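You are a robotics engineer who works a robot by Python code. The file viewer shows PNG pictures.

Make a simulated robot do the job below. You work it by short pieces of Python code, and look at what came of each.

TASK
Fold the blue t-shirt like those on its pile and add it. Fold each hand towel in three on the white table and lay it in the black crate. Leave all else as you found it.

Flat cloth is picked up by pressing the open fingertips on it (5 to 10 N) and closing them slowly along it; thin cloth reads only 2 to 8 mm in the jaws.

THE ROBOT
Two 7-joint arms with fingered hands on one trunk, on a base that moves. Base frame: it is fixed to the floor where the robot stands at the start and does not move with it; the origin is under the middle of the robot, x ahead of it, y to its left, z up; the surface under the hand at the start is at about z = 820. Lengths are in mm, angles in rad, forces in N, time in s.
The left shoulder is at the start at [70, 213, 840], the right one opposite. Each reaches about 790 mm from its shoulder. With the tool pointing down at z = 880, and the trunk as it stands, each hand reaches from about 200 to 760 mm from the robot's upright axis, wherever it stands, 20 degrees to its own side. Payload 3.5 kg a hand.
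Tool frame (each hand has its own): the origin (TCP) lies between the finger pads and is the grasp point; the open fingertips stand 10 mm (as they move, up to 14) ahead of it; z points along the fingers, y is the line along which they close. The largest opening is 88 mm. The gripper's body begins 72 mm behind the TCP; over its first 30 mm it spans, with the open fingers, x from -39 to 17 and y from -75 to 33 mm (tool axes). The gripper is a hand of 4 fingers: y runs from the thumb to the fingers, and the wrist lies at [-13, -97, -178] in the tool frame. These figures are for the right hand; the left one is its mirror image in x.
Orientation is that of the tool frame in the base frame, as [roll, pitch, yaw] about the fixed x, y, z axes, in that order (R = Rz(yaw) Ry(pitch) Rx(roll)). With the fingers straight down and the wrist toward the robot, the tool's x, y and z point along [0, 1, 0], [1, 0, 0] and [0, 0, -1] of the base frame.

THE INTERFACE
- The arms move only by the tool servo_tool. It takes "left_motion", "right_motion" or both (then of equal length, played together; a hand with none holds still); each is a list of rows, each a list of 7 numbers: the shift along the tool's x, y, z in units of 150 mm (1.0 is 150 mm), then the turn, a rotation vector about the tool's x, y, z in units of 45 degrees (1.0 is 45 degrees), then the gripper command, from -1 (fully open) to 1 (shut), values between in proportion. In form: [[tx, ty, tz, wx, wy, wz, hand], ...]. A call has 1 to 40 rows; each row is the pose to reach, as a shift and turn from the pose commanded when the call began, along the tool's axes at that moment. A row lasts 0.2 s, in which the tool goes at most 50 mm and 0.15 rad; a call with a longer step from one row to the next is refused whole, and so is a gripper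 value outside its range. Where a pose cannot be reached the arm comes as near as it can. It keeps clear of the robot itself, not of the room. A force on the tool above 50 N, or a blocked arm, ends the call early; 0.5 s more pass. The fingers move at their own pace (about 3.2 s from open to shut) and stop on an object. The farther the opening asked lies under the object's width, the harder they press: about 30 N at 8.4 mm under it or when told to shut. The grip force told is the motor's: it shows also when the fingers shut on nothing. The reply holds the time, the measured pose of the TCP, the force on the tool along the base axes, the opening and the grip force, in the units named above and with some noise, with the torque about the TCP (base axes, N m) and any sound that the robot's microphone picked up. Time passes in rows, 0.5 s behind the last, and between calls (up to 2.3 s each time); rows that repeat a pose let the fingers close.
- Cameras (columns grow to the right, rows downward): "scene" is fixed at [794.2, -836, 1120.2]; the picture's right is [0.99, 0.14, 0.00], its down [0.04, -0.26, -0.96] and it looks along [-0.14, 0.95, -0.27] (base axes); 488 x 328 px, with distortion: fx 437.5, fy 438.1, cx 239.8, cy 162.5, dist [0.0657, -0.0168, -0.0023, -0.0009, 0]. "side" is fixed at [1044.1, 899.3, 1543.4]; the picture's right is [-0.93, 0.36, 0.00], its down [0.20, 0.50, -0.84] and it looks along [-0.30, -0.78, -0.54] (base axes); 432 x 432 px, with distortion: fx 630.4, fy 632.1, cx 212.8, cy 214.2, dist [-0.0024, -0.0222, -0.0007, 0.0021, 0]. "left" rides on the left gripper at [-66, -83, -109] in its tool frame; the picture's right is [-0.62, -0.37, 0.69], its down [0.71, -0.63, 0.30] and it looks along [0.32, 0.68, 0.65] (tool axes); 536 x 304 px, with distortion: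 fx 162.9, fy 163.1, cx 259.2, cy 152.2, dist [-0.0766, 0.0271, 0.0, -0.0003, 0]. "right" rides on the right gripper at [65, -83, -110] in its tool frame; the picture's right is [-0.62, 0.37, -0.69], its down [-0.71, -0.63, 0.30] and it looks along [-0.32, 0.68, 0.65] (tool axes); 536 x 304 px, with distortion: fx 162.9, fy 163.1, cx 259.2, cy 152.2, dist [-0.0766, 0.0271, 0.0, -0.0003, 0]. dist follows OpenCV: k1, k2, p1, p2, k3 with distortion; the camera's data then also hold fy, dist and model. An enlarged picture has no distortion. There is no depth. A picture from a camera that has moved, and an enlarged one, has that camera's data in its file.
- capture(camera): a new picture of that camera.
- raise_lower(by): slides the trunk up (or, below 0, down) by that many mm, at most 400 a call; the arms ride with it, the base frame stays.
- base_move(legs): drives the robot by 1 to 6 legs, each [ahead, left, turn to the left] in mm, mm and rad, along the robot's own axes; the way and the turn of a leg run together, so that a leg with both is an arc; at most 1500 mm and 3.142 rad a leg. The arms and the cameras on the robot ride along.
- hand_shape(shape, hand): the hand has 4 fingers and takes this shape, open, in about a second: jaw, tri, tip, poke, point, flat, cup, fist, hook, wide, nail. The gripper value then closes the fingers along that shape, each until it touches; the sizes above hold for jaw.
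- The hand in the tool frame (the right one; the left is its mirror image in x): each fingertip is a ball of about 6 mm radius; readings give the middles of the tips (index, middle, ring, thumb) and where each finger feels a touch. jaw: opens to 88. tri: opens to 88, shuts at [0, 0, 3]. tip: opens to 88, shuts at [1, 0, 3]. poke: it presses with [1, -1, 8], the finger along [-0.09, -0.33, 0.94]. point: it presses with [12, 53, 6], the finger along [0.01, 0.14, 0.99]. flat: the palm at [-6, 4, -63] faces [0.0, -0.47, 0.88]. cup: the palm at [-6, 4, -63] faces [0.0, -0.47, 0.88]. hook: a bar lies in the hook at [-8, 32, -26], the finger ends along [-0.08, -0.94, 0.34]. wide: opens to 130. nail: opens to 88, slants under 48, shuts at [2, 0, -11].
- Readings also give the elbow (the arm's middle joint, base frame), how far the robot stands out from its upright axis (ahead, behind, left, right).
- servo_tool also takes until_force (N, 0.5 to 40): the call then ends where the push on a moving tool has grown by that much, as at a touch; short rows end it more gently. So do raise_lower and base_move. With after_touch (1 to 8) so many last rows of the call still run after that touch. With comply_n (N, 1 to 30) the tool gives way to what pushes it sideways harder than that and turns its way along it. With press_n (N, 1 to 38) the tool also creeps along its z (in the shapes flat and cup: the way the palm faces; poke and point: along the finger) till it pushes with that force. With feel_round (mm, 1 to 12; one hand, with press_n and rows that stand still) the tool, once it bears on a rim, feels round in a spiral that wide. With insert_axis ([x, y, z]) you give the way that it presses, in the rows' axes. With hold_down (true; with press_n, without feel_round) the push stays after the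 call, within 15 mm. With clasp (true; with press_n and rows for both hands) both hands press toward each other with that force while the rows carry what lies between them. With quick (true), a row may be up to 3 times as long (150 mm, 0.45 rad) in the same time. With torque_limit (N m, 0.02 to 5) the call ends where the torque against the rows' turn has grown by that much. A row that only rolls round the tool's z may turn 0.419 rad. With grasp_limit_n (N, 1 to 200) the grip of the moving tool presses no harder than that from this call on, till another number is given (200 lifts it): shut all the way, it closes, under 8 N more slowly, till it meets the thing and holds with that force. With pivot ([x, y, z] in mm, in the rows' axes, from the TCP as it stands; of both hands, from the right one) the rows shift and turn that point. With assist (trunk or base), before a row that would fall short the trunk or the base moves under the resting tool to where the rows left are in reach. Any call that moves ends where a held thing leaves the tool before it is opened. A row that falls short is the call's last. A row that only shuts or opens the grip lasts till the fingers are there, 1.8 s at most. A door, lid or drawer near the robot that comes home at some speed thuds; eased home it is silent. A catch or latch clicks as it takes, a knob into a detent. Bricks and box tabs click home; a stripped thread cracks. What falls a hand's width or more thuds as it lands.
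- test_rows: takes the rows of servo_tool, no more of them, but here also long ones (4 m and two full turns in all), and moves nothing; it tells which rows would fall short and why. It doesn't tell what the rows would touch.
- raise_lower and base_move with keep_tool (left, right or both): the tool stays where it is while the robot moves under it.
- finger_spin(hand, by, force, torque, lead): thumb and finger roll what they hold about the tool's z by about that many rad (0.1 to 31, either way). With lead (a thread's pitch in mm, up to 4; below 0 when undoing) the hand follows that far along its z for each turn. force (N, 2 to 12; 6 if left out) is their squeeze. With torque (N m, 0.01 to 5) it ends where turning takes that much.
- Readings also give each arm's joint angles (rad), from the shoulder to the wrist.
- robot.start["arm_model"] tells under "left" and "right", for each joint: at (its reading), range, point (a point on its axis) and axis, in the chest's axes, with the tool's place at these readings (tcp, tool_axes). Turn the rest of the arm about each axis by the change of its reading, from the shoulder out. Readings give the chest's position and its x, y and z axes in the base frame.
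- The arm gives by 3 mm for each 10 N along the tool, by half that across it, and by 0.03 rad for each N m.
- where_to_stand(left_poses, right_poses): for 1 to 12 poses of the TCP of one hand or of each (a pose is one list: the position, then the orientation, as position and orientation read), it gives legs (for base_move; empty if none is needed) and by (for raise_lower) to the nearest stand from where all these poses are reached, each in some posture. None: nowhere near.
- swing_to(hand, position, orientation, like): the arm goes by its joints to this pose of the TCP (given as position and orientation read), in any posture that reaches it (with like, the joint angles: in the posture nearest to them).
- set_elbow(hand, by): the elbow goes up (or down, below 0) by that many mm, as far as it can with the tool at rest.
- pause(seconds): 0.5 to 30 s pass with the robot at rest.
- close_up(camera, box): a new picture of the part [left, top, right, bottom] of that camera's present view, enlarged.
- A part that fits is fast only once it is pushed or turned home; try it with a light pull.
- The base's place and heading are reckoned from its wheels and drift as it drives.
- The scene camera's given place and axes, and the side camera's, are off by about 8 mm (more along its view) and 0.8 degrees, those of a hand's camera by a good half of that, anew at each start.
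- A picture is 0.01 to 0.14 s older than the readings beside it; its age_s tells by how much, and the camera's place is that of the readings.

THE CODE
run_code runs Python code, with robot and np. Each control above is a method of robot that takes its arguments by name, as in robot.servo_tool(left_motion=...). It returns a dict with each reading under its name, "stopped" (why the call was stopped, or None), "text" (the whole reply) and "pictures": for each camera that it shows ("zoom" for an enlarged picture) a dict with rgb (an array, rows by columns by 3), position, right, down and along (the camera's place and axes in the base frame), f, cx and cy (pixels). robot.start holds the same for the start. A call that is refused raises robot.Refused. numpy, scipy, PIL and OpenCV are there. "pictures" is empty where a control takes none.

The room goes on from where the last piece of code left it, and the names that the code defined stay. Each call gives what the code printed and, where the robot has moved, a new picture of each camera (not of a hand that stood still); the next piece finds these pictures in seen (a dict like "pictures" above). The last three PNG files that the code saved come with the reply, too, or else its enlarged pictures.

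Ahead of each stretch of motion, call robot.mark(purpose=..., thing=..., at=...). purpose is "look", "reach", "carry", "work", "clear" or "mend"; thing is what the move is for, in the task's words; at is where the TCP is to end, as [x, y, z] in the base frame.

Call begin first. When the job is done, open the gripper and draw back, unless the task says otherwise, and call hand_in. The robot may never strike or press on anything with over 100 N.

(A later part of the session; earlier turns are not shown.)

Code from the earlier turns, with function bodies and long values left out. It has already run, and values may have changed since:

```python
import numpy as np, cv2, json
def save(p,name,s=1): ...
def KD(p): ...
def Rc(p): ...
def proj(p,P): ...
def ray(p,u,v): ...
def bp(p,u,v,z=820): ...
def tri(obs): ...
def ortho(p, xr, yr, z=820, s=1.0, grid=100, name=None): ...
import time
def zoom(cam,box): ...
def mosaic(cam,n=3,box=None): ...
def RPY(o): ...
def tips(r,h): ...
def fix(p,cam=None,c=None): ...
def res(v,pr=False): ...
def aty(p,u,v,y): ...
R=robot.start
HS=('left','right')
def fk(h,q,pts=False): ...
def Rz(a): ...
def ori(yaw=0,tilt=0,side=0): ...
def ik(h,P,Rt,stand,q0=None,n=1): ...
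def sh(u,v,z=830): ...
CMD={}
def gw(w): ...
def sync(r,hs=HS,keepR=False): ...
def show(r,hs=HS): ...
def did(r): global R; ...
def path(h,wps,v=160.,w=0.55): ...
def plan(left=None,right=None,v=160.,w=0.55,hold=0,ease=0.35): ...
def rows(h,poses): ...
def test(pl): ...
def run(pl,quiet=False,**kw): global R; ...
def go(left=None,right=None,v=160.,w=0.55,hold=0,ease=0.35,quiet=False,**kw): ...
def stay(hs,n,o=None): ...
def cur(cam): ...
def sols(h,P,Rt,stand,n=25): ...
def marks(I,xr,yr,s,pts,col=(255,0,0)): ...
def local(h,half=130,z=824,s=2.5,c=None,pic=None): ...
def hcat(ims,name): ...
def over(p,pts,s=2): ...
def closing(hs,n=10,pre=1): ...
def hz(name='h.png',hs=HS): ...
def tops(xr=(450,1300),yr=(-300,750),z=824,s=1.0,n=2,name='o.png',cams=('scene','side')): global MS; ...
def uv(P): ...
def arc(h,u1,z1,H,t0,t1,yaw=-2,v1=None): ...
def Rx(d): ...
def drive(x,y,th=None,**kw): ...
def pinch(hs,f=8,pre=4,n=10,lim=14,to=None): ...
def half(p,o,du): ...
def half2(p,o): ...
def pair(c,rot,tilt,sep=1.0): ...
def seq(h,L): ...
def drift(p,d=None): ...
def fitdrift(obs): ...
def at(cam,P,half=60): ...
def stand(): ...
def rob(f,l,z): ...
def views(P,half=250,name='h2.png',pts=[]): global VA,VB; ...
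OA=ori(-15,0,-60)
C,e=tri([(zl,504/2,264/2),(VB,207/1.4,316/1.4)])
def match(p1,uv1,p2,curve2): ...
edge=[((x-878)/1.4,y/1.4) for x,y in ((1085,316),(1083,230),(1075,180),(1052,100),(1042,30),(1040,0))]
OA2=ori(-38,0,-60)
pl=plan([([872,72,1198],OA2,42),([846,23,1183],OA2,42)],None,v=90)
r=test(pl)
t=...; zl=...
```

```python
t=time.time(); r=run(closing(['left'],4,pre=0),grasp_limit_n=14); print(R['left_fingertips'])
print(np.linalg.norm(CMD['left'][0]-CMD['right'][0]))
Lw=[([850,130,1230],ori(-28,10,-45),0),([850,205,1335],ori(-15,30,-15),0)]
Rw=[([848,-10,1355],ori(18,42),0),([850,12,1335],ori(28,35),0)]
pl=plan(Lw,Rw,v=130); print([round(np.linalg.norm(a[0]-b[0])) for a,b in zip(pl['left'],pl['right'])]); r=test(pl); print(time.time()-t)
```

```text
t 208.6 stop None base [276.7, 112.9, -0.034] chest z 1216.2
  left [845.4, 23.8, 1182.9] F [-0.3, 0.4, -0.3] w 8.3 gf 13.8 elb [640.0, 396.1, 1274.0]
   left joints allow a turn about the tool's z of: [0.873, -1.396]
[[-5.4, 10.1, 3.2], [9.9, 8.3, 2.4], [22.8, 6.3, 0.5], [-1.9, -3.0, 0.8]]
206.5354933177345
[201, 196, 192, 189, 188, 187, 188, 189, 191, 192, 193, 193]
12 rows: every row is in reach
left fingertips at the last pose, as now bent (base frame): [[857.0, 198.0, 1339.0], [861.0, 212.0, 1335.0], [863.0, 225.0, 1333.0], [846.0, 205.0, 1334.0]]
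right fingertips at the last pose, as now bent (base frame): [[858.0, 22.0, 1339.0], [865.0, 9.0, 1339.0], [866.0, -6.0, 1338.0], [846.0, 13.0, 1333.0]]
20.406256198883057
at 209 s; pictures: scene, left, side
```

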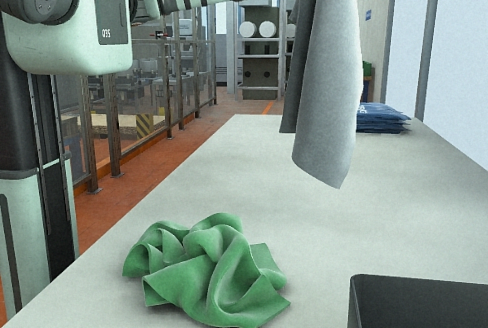

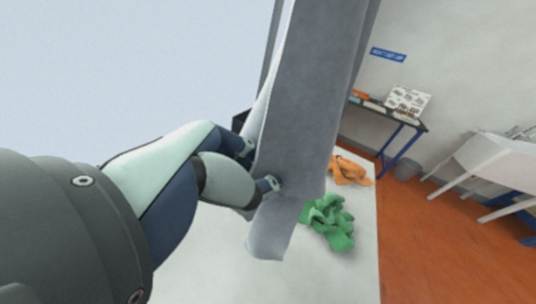

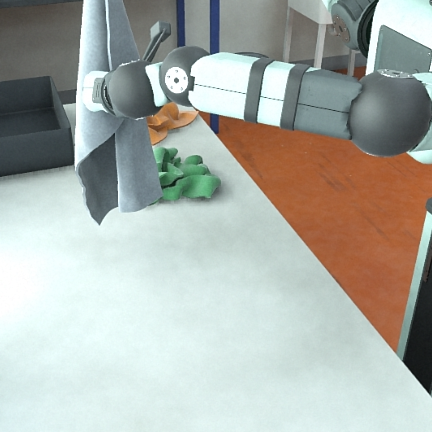

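```python
Lw=[([870,135,1232],ori(-28,12,-45),0),([960,205,1325],ori(-15,38,-15),0)]
Rw=[([868,-15,1355],ori(18,45),0),([954,2,1325],ori(25,42),0)]
pl=plan(Lw,Rw,v=130); print([round(np.linalg.norm(a[0]-b[0])) for a,b in zip(pl['left'],pl['right'])]); r=test(pl)
if 'every row' in r['text']:
    robot.mark(purpose='work',thing='grey hand towel',at=[960,205,1325])
    t=time.time(); run(pl); print(time.time()-t)
    views([950,100,1080],300)
```

```text
[201, 197, 194, 194, 194, 194, 195, 198, 201, 203, 204, 204, 203]
13 rows: every row is in reach
left fingertips at the last pose, as now bent (base frame): [[967.0, 198.0, 1329.0], [969.0, 212.0, 1326.0], [971.0, 226.0, 1322.0], [957.0, 204.0, 1323.0]]
right fingertips at the last pose, as now bent (base frame): [[962.0, 12.0, 1330.0], [969.0, -2.0, 1330.0], [969.0, -17.0, 1328.0], [950.0, 4.0, 1323.0]]
t 214.2 stop None base [276.7, 112.9, -0.034] chest z 1215.8
  left [959.5, 206.0, 1325.3] F [-0.2, -0.2, -0.3] w 4.7 gf 13.6 elb [566.0, 478.0, 1360.0]
  right [954.4, 2.1, 1325.3] F [-0.4, 1.5, -0.4] w 7.2 gf 14.0 elb [532.1, -244.9, 1397.9]
   left joints allow a turn about the tool's z of: [1.396, -1.396] | right joints allow a turn about the tool's z of: [1.571, -1.396]
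15.61924934387207
at 214 s; pictures: scene, right, left, side, h2.png
```

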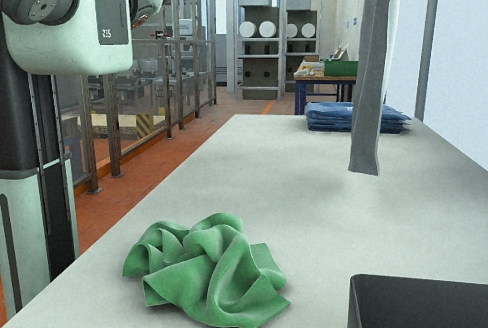

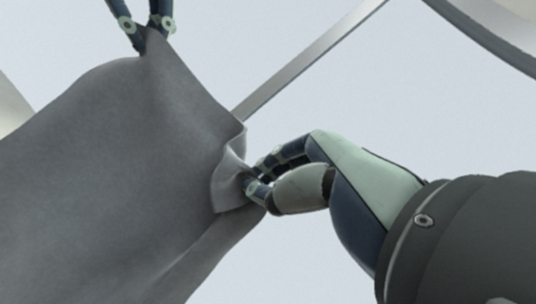

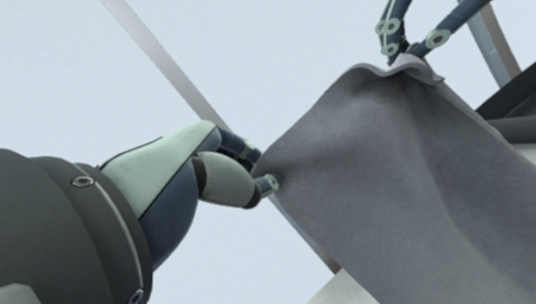

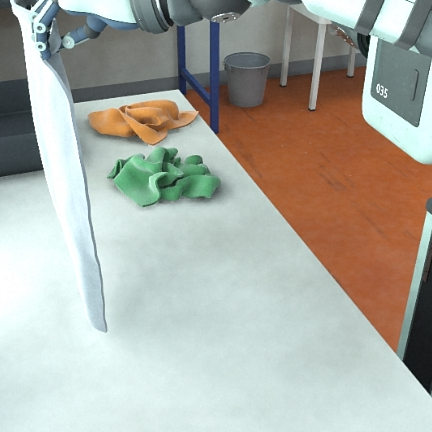

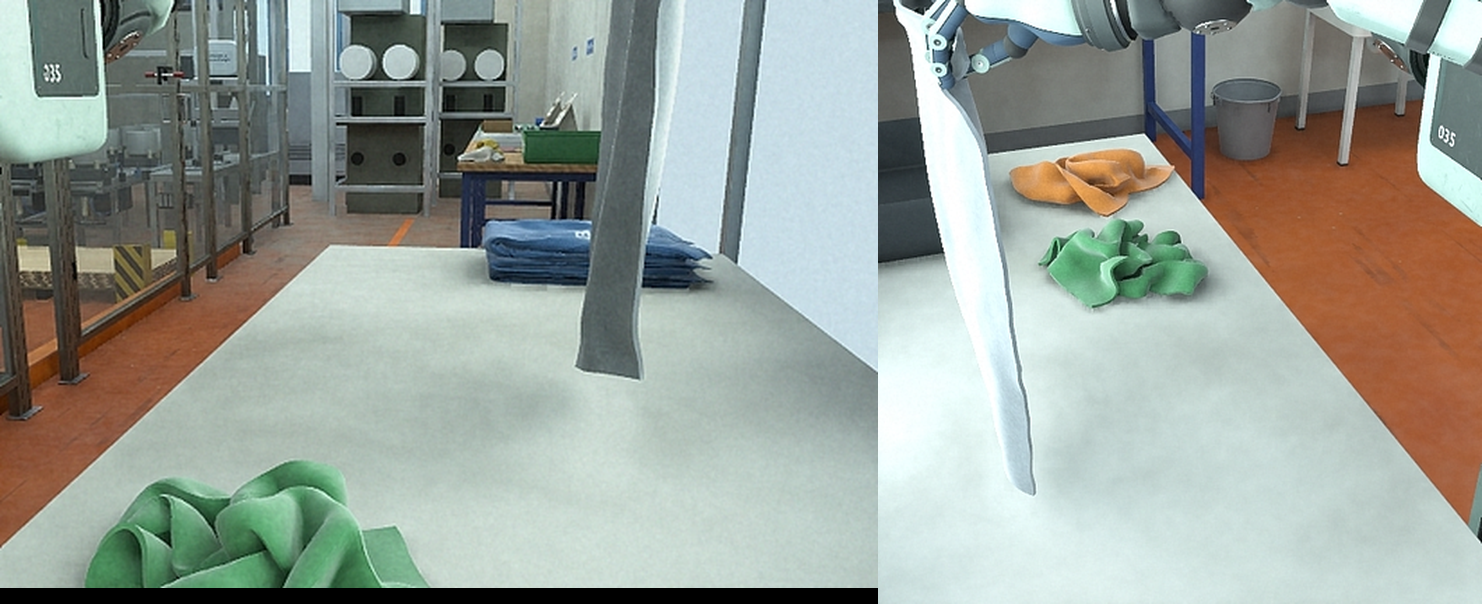

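```python
views([950,100,1080],300)
zl=fix(zoom('left',[250,0,536,304]),'left'); zr=fix(zoom('right',[0,0,290,304]),'right'); hcat([over(zl,[],1.4),over(zr,[],1.4)],'h.png')
def atx(p,u,v,x):
    d=ray(p,u,v);o=p['position'];return o+d*(x-o[0])/d[0]
for y in (200,230,260): print(aty(VB,156/1.4,493/1.4,y).round())
for y in (-60,-30,0): print(aty(VA,640/1.8,378/1.8,y).round())
```

```text
[949. 200. 890.]
[954. 230. 918.]
[958. 260. 946.]
[960. -60. 900.]
[965. -30. 891.]
[971.   0. 882.]
at 217 s; pictures: h2.png, h.png
```

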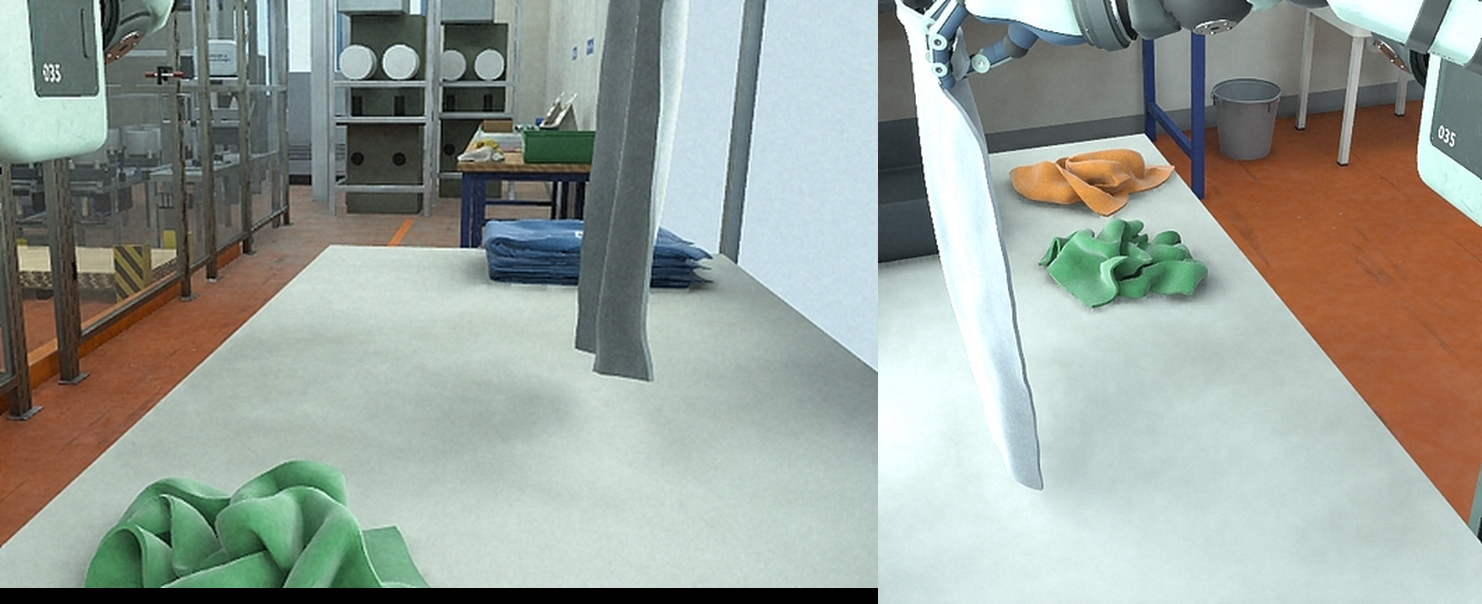

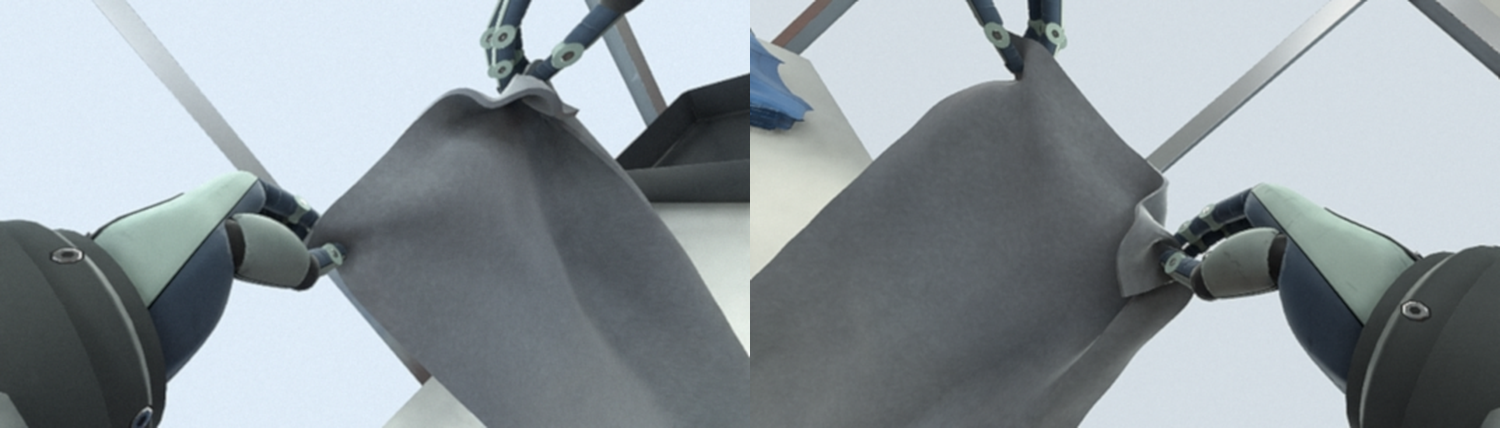

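```python
print(tri([(VA,577/1.8,350/1.8),(VB,163/1.4,489/1.4)]))
def two(x,z,tl,yc=104,sep=203,dx=0,yl=-15,yr_=25,sl=-15,dz=0,o=0):
    a=np.radians(-2); v=np.array([-np.sin(a),np.cos(a),0]); c=np.array([x,yc+(x-900)*np.tan(a),z])
    return (c+v*sep/2+[-dx/2,0,-dz/2],ori(yl,tl,sl),o),(c-v*sep/2+[dx/2,0,dz/2],ori(yr_,tl),o)
lay=[two(1060,1295,45),two(1040,1255,45),two(975,1222,42),two(880,1150,38,dx=8),two(780,1050,33,dx=15,sl=-10),two(690,945,28,dx=22,sl=-5),two(632,860,25,dx=26,sl=0)]
pl=plan([u[0] for u in lay],[u[1] for u in lay],v=150); r=test(pl)
```

```text
(array([936.336, 166.21 , 861.593]), [0.3384991114188813, 0.33849911141883343])
25 rows: left hand would fall short: row 20, 23, 24, 25 (row 20: joint 4 at its end (1 is at the shoulder); short by 28.0 mm and 0.017 rad; another posture of the arm reaches the last pose; with assist the robot looks for a place from which the rows are in reach)
left fingertips at the last pose, as now bent (base frame): [[633.0, 208.0, 861.0], [632.0, 223.0, 860.0], [631.0, 238.0, 861.0], [621.0, 216.0, 859.0]]
right fingertips at the last pose, as now bent (base frame): [[651.0, 23.0, 861.0], [656.0, 10.0, 861.0], [656.0, -6.0, 861.0], [638.0, 14.0, 857.0]]
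at 220 s; pictures: scene, side
```

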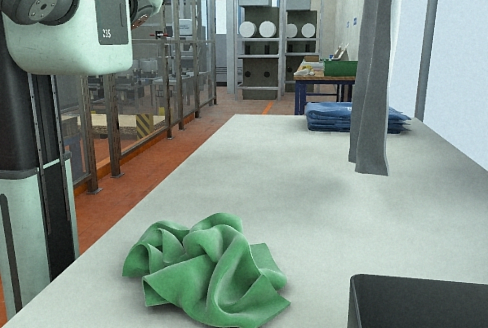

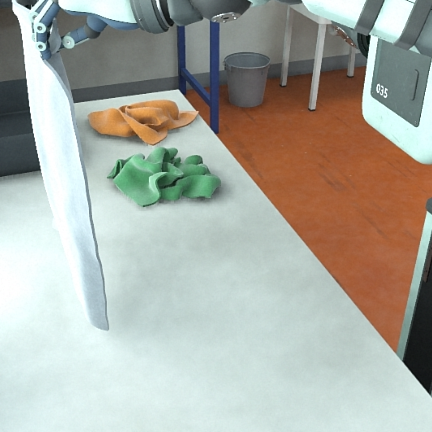

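```python
kw=dict(sep=201)
lay=[two(1022,1300,42,dz=-28,**kw),two(1005,1266,40,dz=-28,**kw),two(930,1236,32,dz=-26,dx=8,**kw),two(828,1162,18,dz=-22,dx=14,sl=-12,**kw),two(742,1060,0,dz=-20,dx=16,sl=-8,**kw),two(680,950,-18,dz=-20,dx=12,sl=-4,**kw)]
pl=plan([u[0] for u in lay],[u[1] for u in lay],v=140); r=test(pl)
if 'every row' in r['text']:
    robot.mark(purpose='work',thing='grey hand towel',at=lay[-1][0][0].round().tolist())
    t=time.time(); run(pl); print(time.time()-t)
    def tops(xr=(500,1150),yr=(-200,400),z=825,s=1.2,n=2,cams=('scene','side')):
        global MS
        MS={c:drift(fix(mosaic(c,n))) for c in cams}
        hcat([ortho(MS[c],xr,yr,z=z,s=s,grid=50) for c in cams],'o.png')
    tops(); save(MS['side'],'m.png')
```

```text
22 rows: every row is in reach
left fingertips at the last pose, as now bent (base frame): [[685.0, 206.0, 953.0], [685.0, 220.0, 954.0], [686.0, 235.0, 957.0], [675.0, 213.0, 960.0]]
right fingertips at the last pose, as now bent (base frame): [[690.0, 21.0, 932.0], [695.0, 8.0, 933.0], [697.0, -7.0, 937.0], [678.0, 13.0, 940.0]]
t 224.7 stop None base [276.7, 112.9, -0.034] chest z 1215.7
  left [676.9, 213.9, 959.7] F [0.3, -0.1, 0.0] w 4.4 gf 14.4 elb [601.1, 462.0, 1313.9]
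  right [682.2, 11.5, 939.7] F [0.2, 0.2, 0.6] w 3.4 gf 14.3 elb [593.1, -191.0, 1353.1]
   left joints allow a turn about the tool's z of: [3.491, -2.094] | right joints allow a turn about the tool's z of: [1.396, -3.142]
19.83337163925171
at 225 s; pictures: scene, right, left, side, o.png, m.png
```

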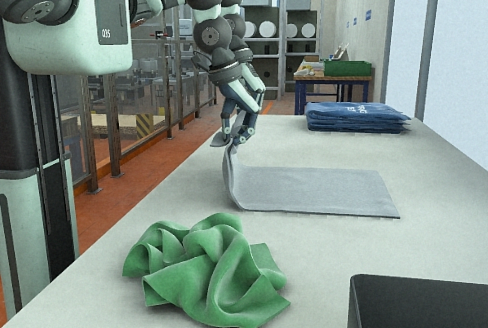

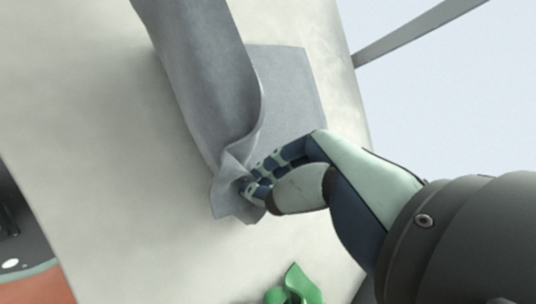

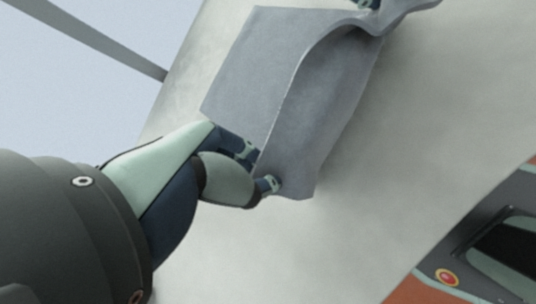

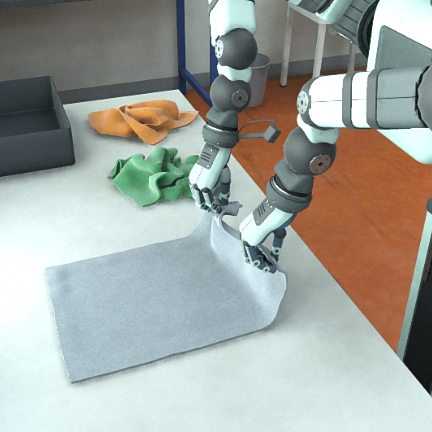

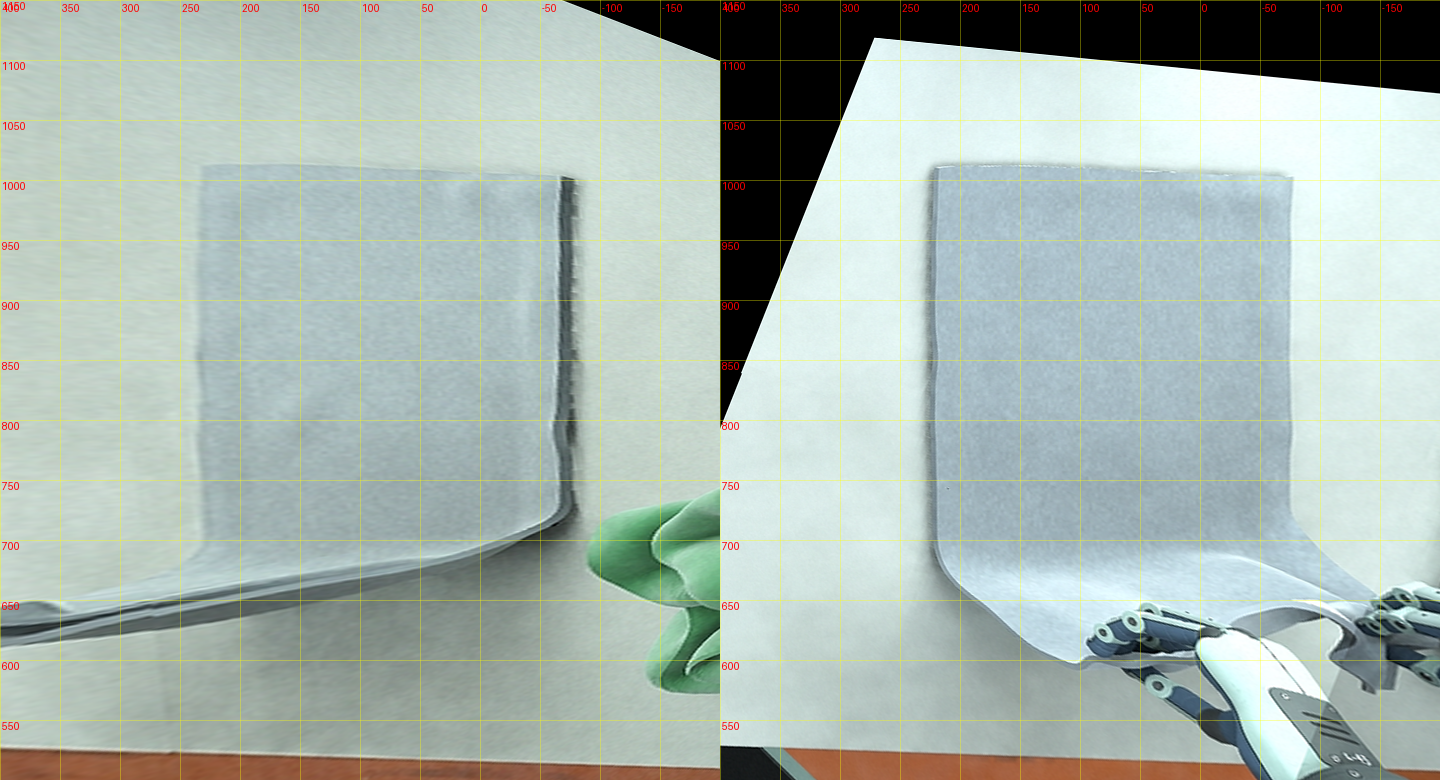

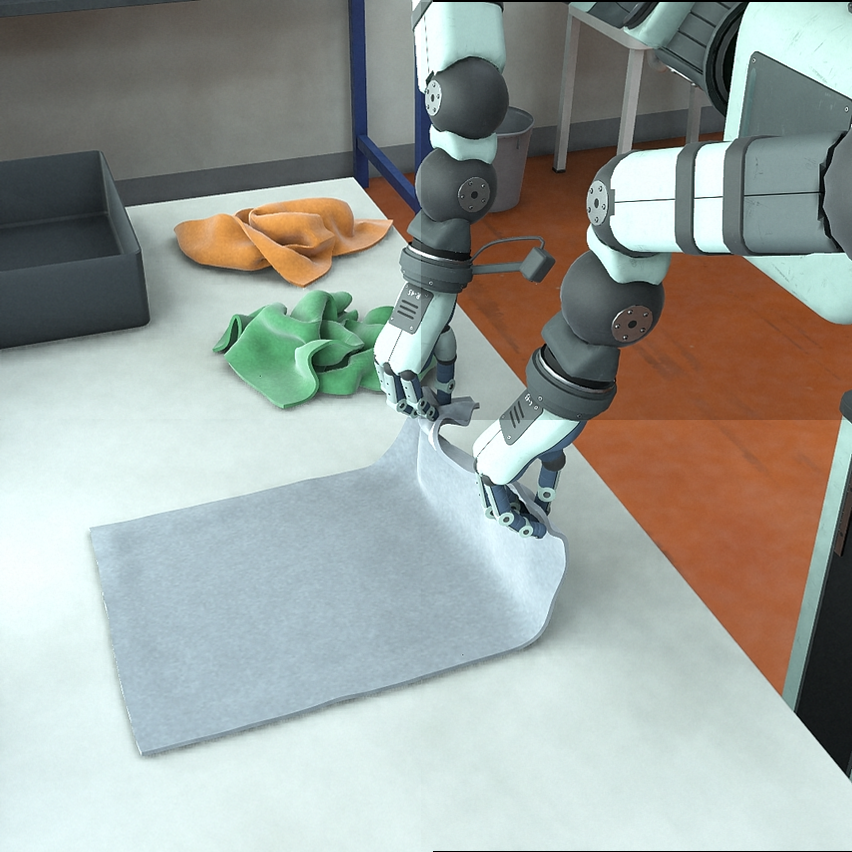

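```python
Lw=[([728,208,946],ori(-15,-28),0),([785,204,902],ori(-12,-38),0),([817,203,852],ori(-10,-45),0)]
Rw=[([722,-4,928],ori(25,-28),0),([768,-14,890],ori(25,-38),0),([793,-16,853],ori(25,-45),0)]
pl=plan(Lw,Rw,v=100); r=test(pl)
if 'every row' in r['text']:
    t=time.time(); run(pl); print(time.time()-t)
    tops(z=830); views([800,75,850],190)
```

```text
10 rows: every row is in reach
left fingertips at the last pose, as now bent (base frame): [[821.0, 199.0, 842.0], [822.0, 213.0, 846.0], [823.0, 227.0, 850.0], [814.0, 204.0, 853.0]]
right fingertips at the last pose, as now bent (base frame): [[795.0, -10.0, 845.0], [800.0, -23.0, 846.0], [804.0, -36.0, 851.0], [786.0, -15.0, 857.0]]
t 227.6 stop None base [276.7, 112.9, -0.034] chest z 1216.6
  left [818.3, 203.3, 852.1] F [-0.3, -1.3, 0.0] w 4.3 gf 14.1 elb [645.9, 256.1, 1181.9]
  right [793.8, -15.1, 853.4] F [0.4, 0.9, 0.6] w 3.1 gf 13.9 elb [638.9, -68.0, 1227.9]
   left joints allow a turn about the tool's z of: [0.698, -0.524] | right joints allow a turn about the tool's z of: [0.524, -0.698]
14.81186819076538
at 228 s; pictures: scene, right, left, side, o.png, h2.png
```

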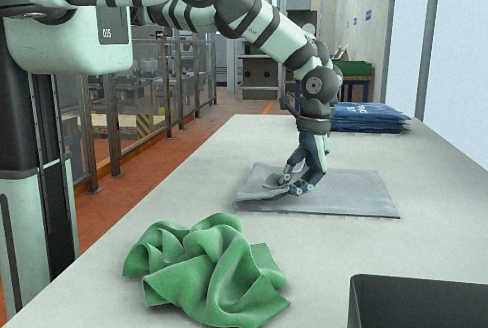

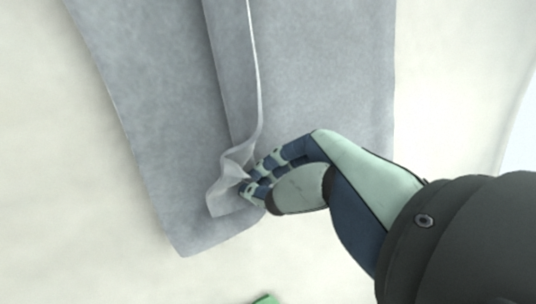

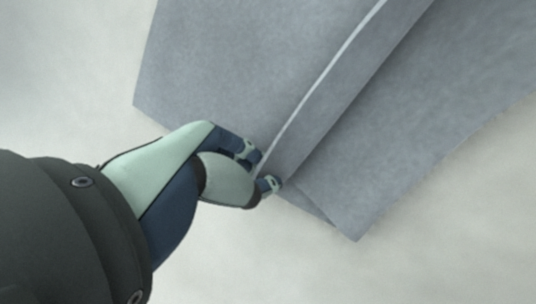

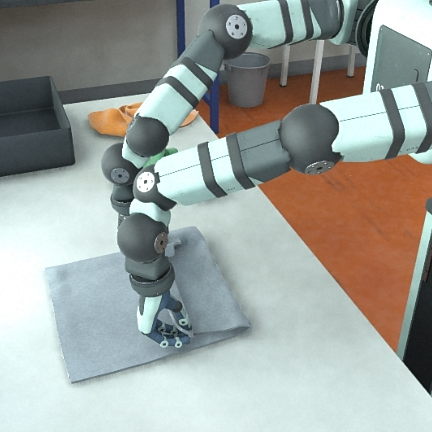

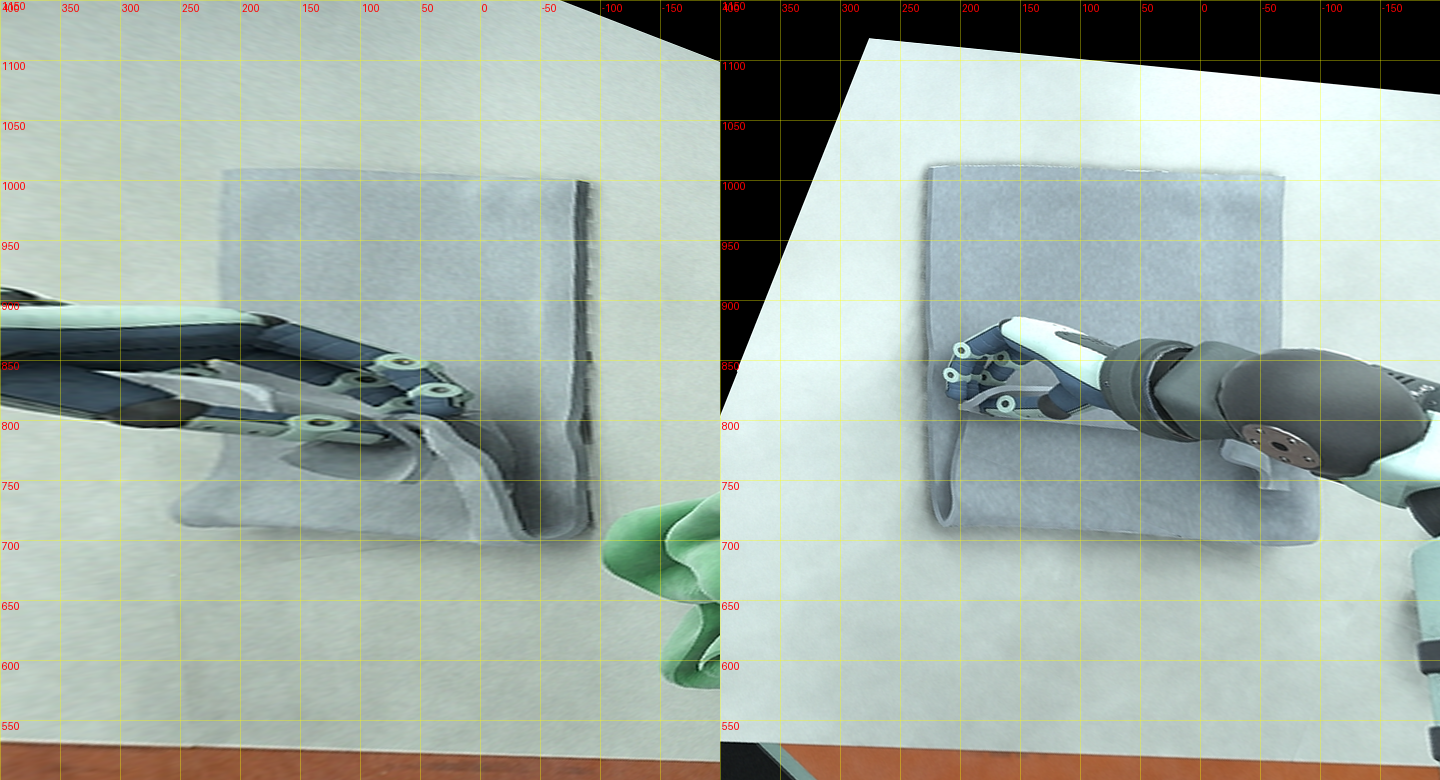

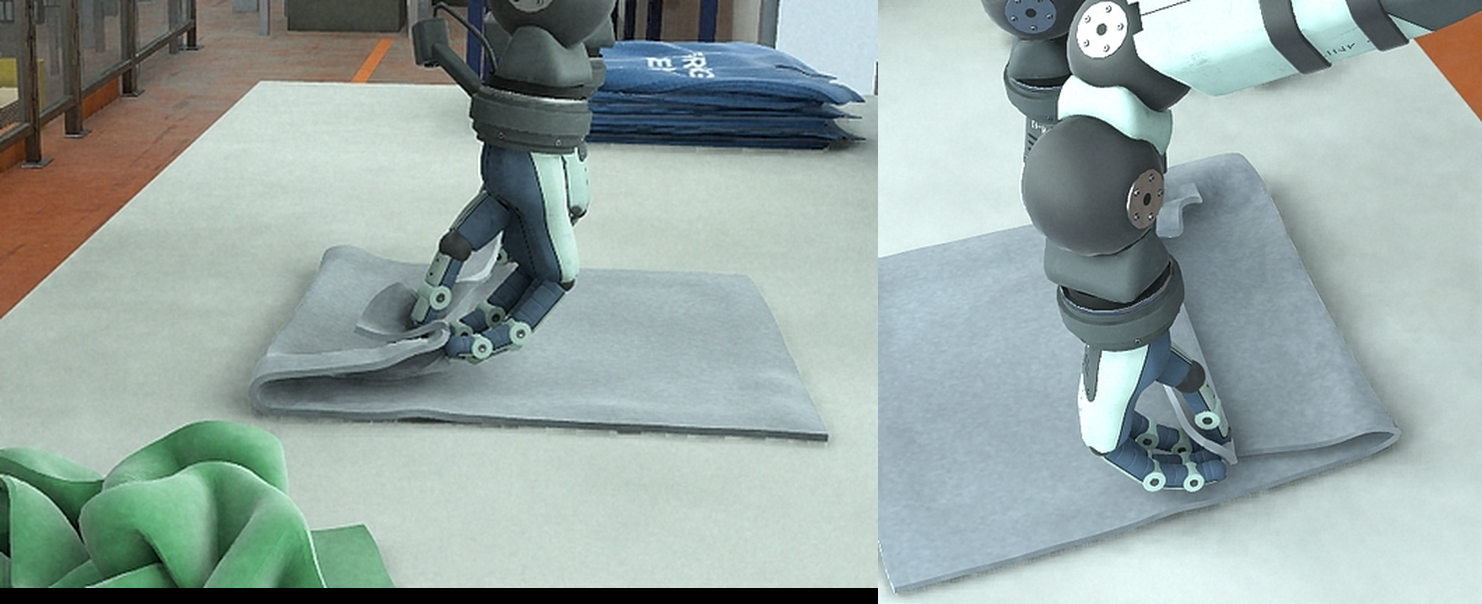

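```python
robot.mark(purpose='clear',thing='grey hand towel',at=[860,203,905])
t=time.time()
pl={h:seq(h,[(CMD[h][0]+np.array([4,0,8])*k/4,CMD[h][1],34) for k in range(1,5)]) for h in HS}; run(pl,quiet=True)
go([([850,203,872],ori(-10,-38),40),([872,203,912],ori(-5,-10),46)],[([828,-16,872],ori(25,-38),40),([850,-22,912],ori(12,-10),46)],v=110); print(time.time()-t)
tops(z=828); views([800,75,850],190)
```

```text
t 231.7 stop None base [276.7, 112.9, -0.034] chest z 1215.3
  left [870.3, 204.6, 912.3] F [0.1, 0.1, -0.1] w 44.4 gf 0.1 elb [644.9, 390.9, 1254.0]
  right [850.4, -21.1, 911.7] F [0.1, 0.0, 0.4] w 44.4 gf 0.1 elb [619.9, -182.8, 1295.1]
   left joints allow a turn about the tool's z of: [1.745, -1.047] | right joints allow a turn about the tool's z of: [1.222, -1.571]
17.44493794441223
at 232 s; pictures: scene, right, left, side, o.png, h2.png
```

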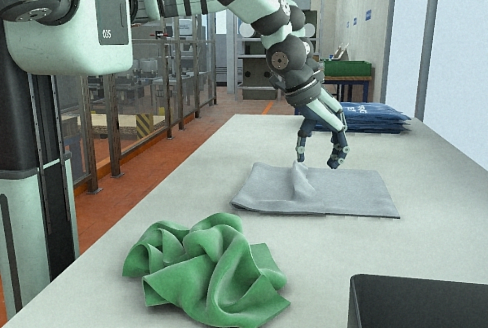

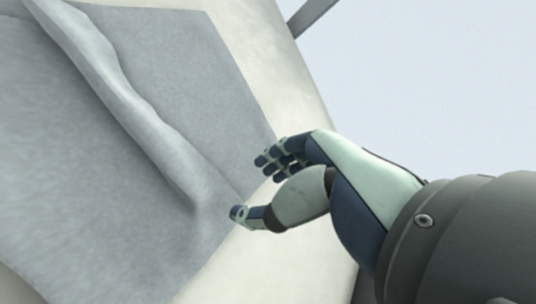

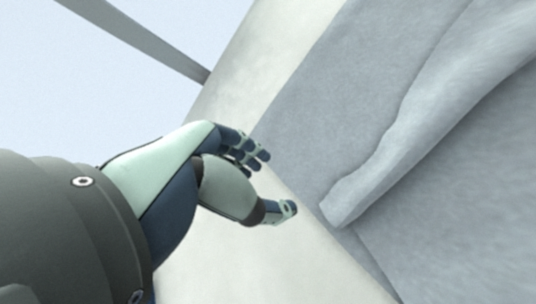

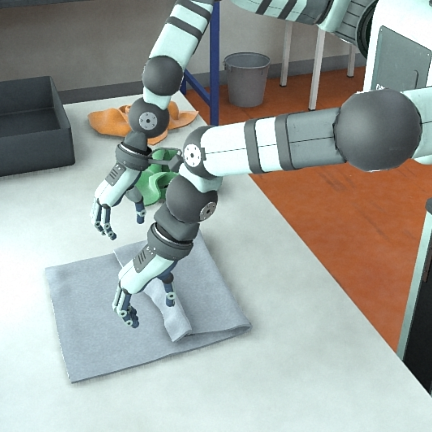

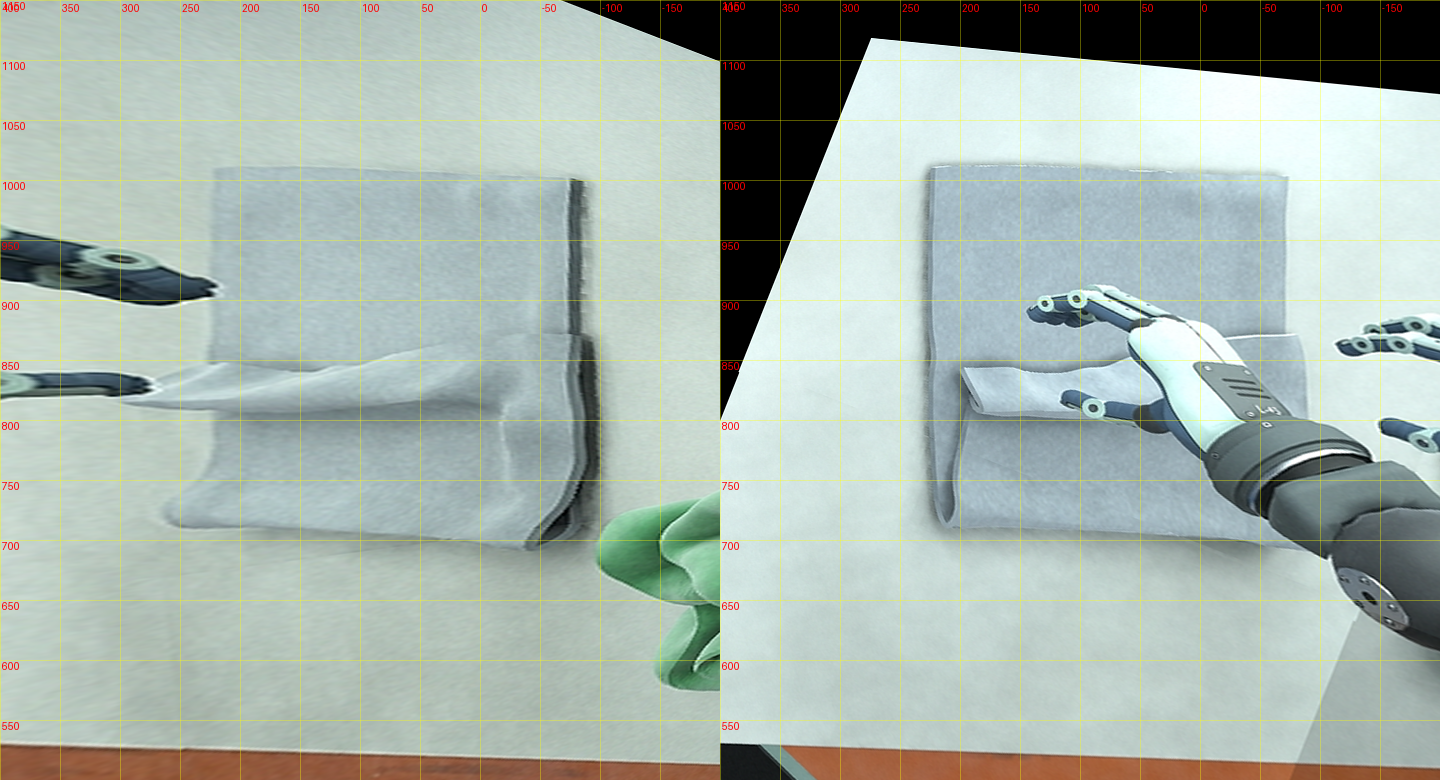

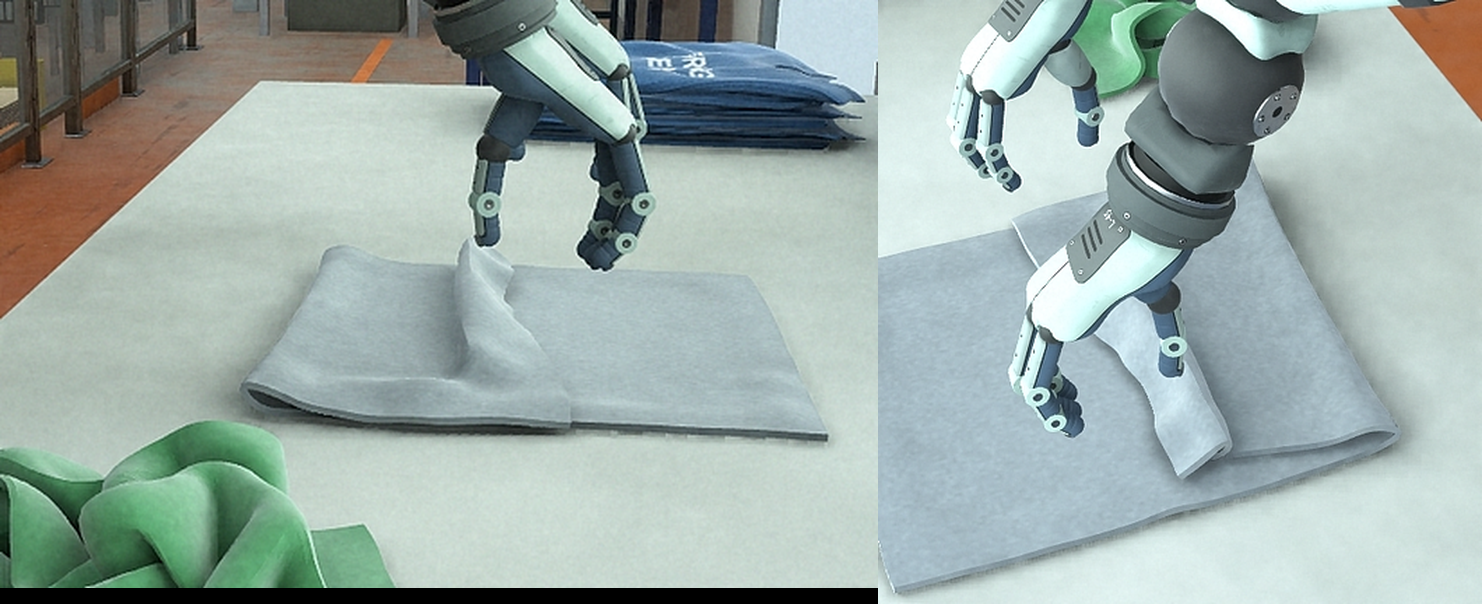

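```python
hcat([local('left',z=832,half=130,c=[830,160]),local('right',z=830,half=130,c=[830,0])],'h.png')
a=at('scene',[800,-60,835],90); b=at('side',[810,195,835],70); hcat([over(a,[],1.8),over(b,[],1.3)],'h2.png')
```

```text
at 232 s; pictures: h.png, h2.png
```

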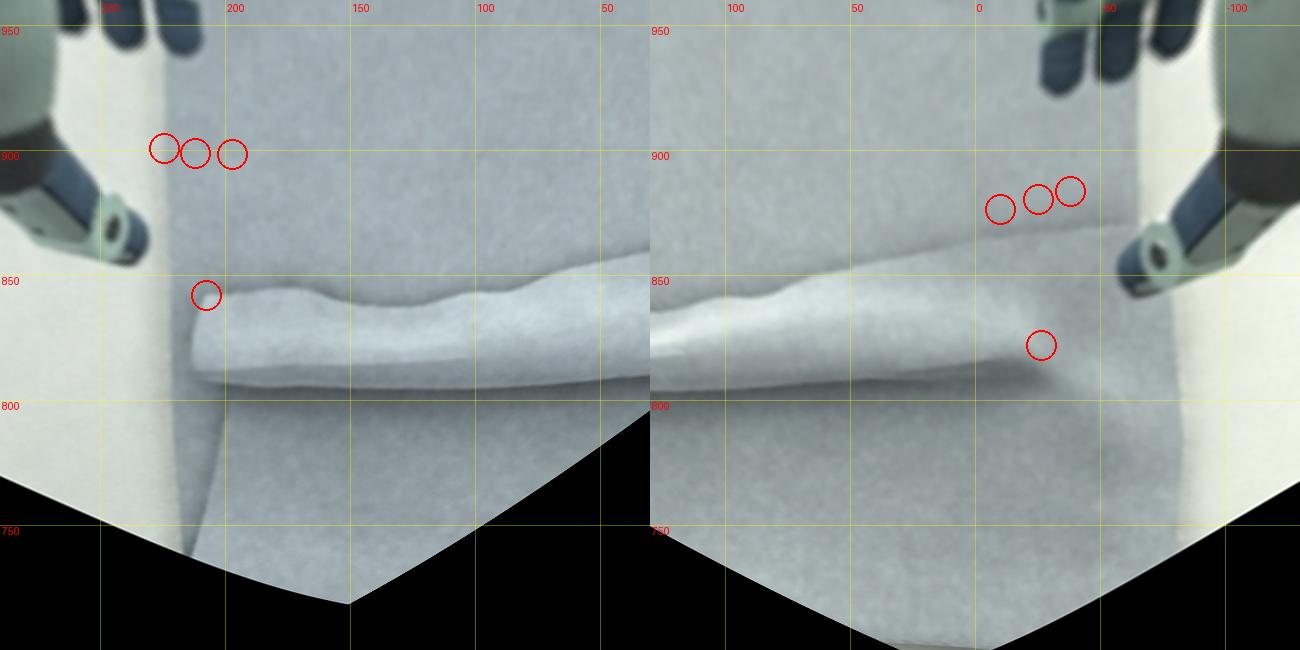

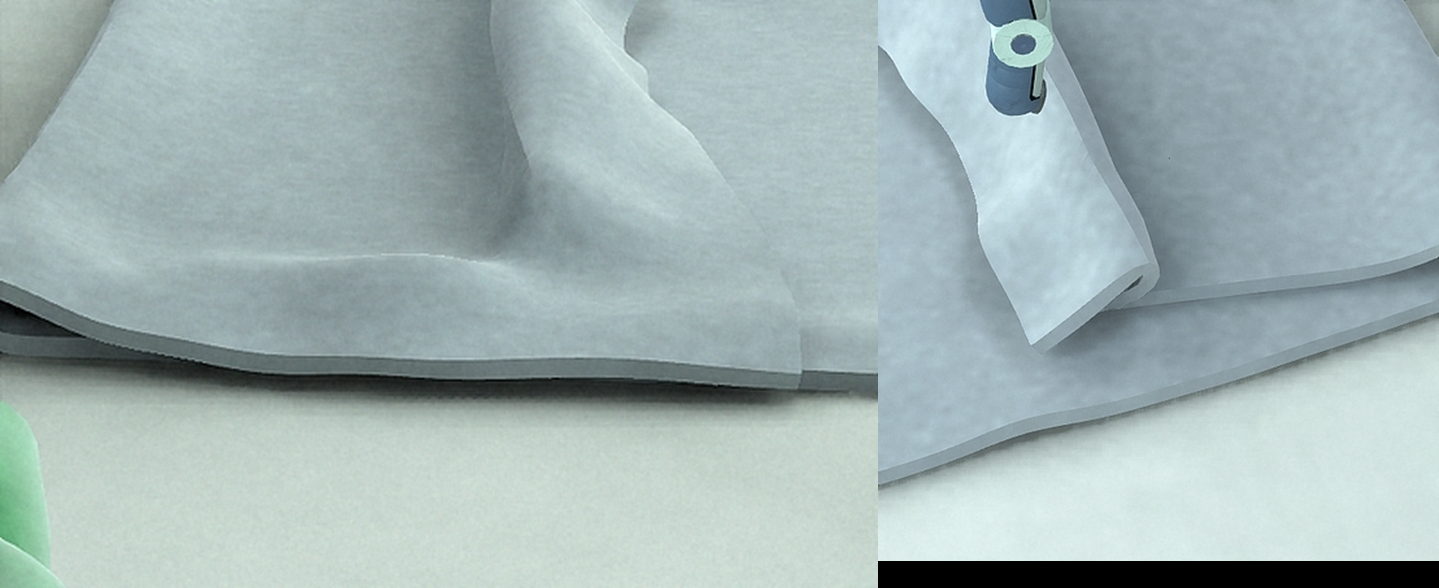

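```python
robot.mark(purpose='mend',thing='grey hand towel',at=[816,190,839])
OL0=ori(-3,0); OR0=ori(5,0)
t=time.time(); go([([820,192,880],OL0,40),([816,190,842],OL0,40)],[([826,3,880],OR0,42),([822,6,841],OR0,42)],v=80,quiet=True)
r=run(stay(HS,3),press_n=2)
r=run(closing(HS,6,pre=0),press_n=2,grasp_limit_n=14); print(time.time()-t)
a=at('scene',[800,20,835],130); b=at('side',[810,110,835],150); hcat([over(a,[],1.8),over(b,[],1.3)],'h2.png'); hz()
```

```text
t 235.2 stop None base [276.7, 112.9, -0.034] chest z 1216.3
  left [816.5, 191.8, 839.6] F [-0.1, -0.1, 0.3] w 40.1 gf 0.0 elb [645.1, 400.1, 1211.0]
  right [821.8, 6.7, 839.2] F [0.0, 0.2, 0.4] w 42.2 gf 0.0 elb [633.9, -165.0, 1247.8]
   left joints allow a turn about the tool's z of: [2.618, -1.222] | right joints allow a turn about the tool's z of: [1.396, -2.269]
t 239.9 stop None base [276.7, 112.9, -0.034] chest z 1216.5
  left [815.7, 190.7, 835.9] F [-0.4, -0.3, 2.4] w 7.6 gf 14.0 elb [645.2, 398.0, 1208.8]
  right [821.7, 6.8, 836.4] F [0.5, 1.0, 2.0] w 8.5 gf 13.8 elb [634.1, -165.1, 1245.0]
   left joints allow a turn about the tool's z of: [2.618, -1.222] | right joints allow a turn about the tool's z of: [1.396, -2.269]
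43.081663608551025
at 240 s; pictures: scene, right, left, side, h2.png, h.png
```

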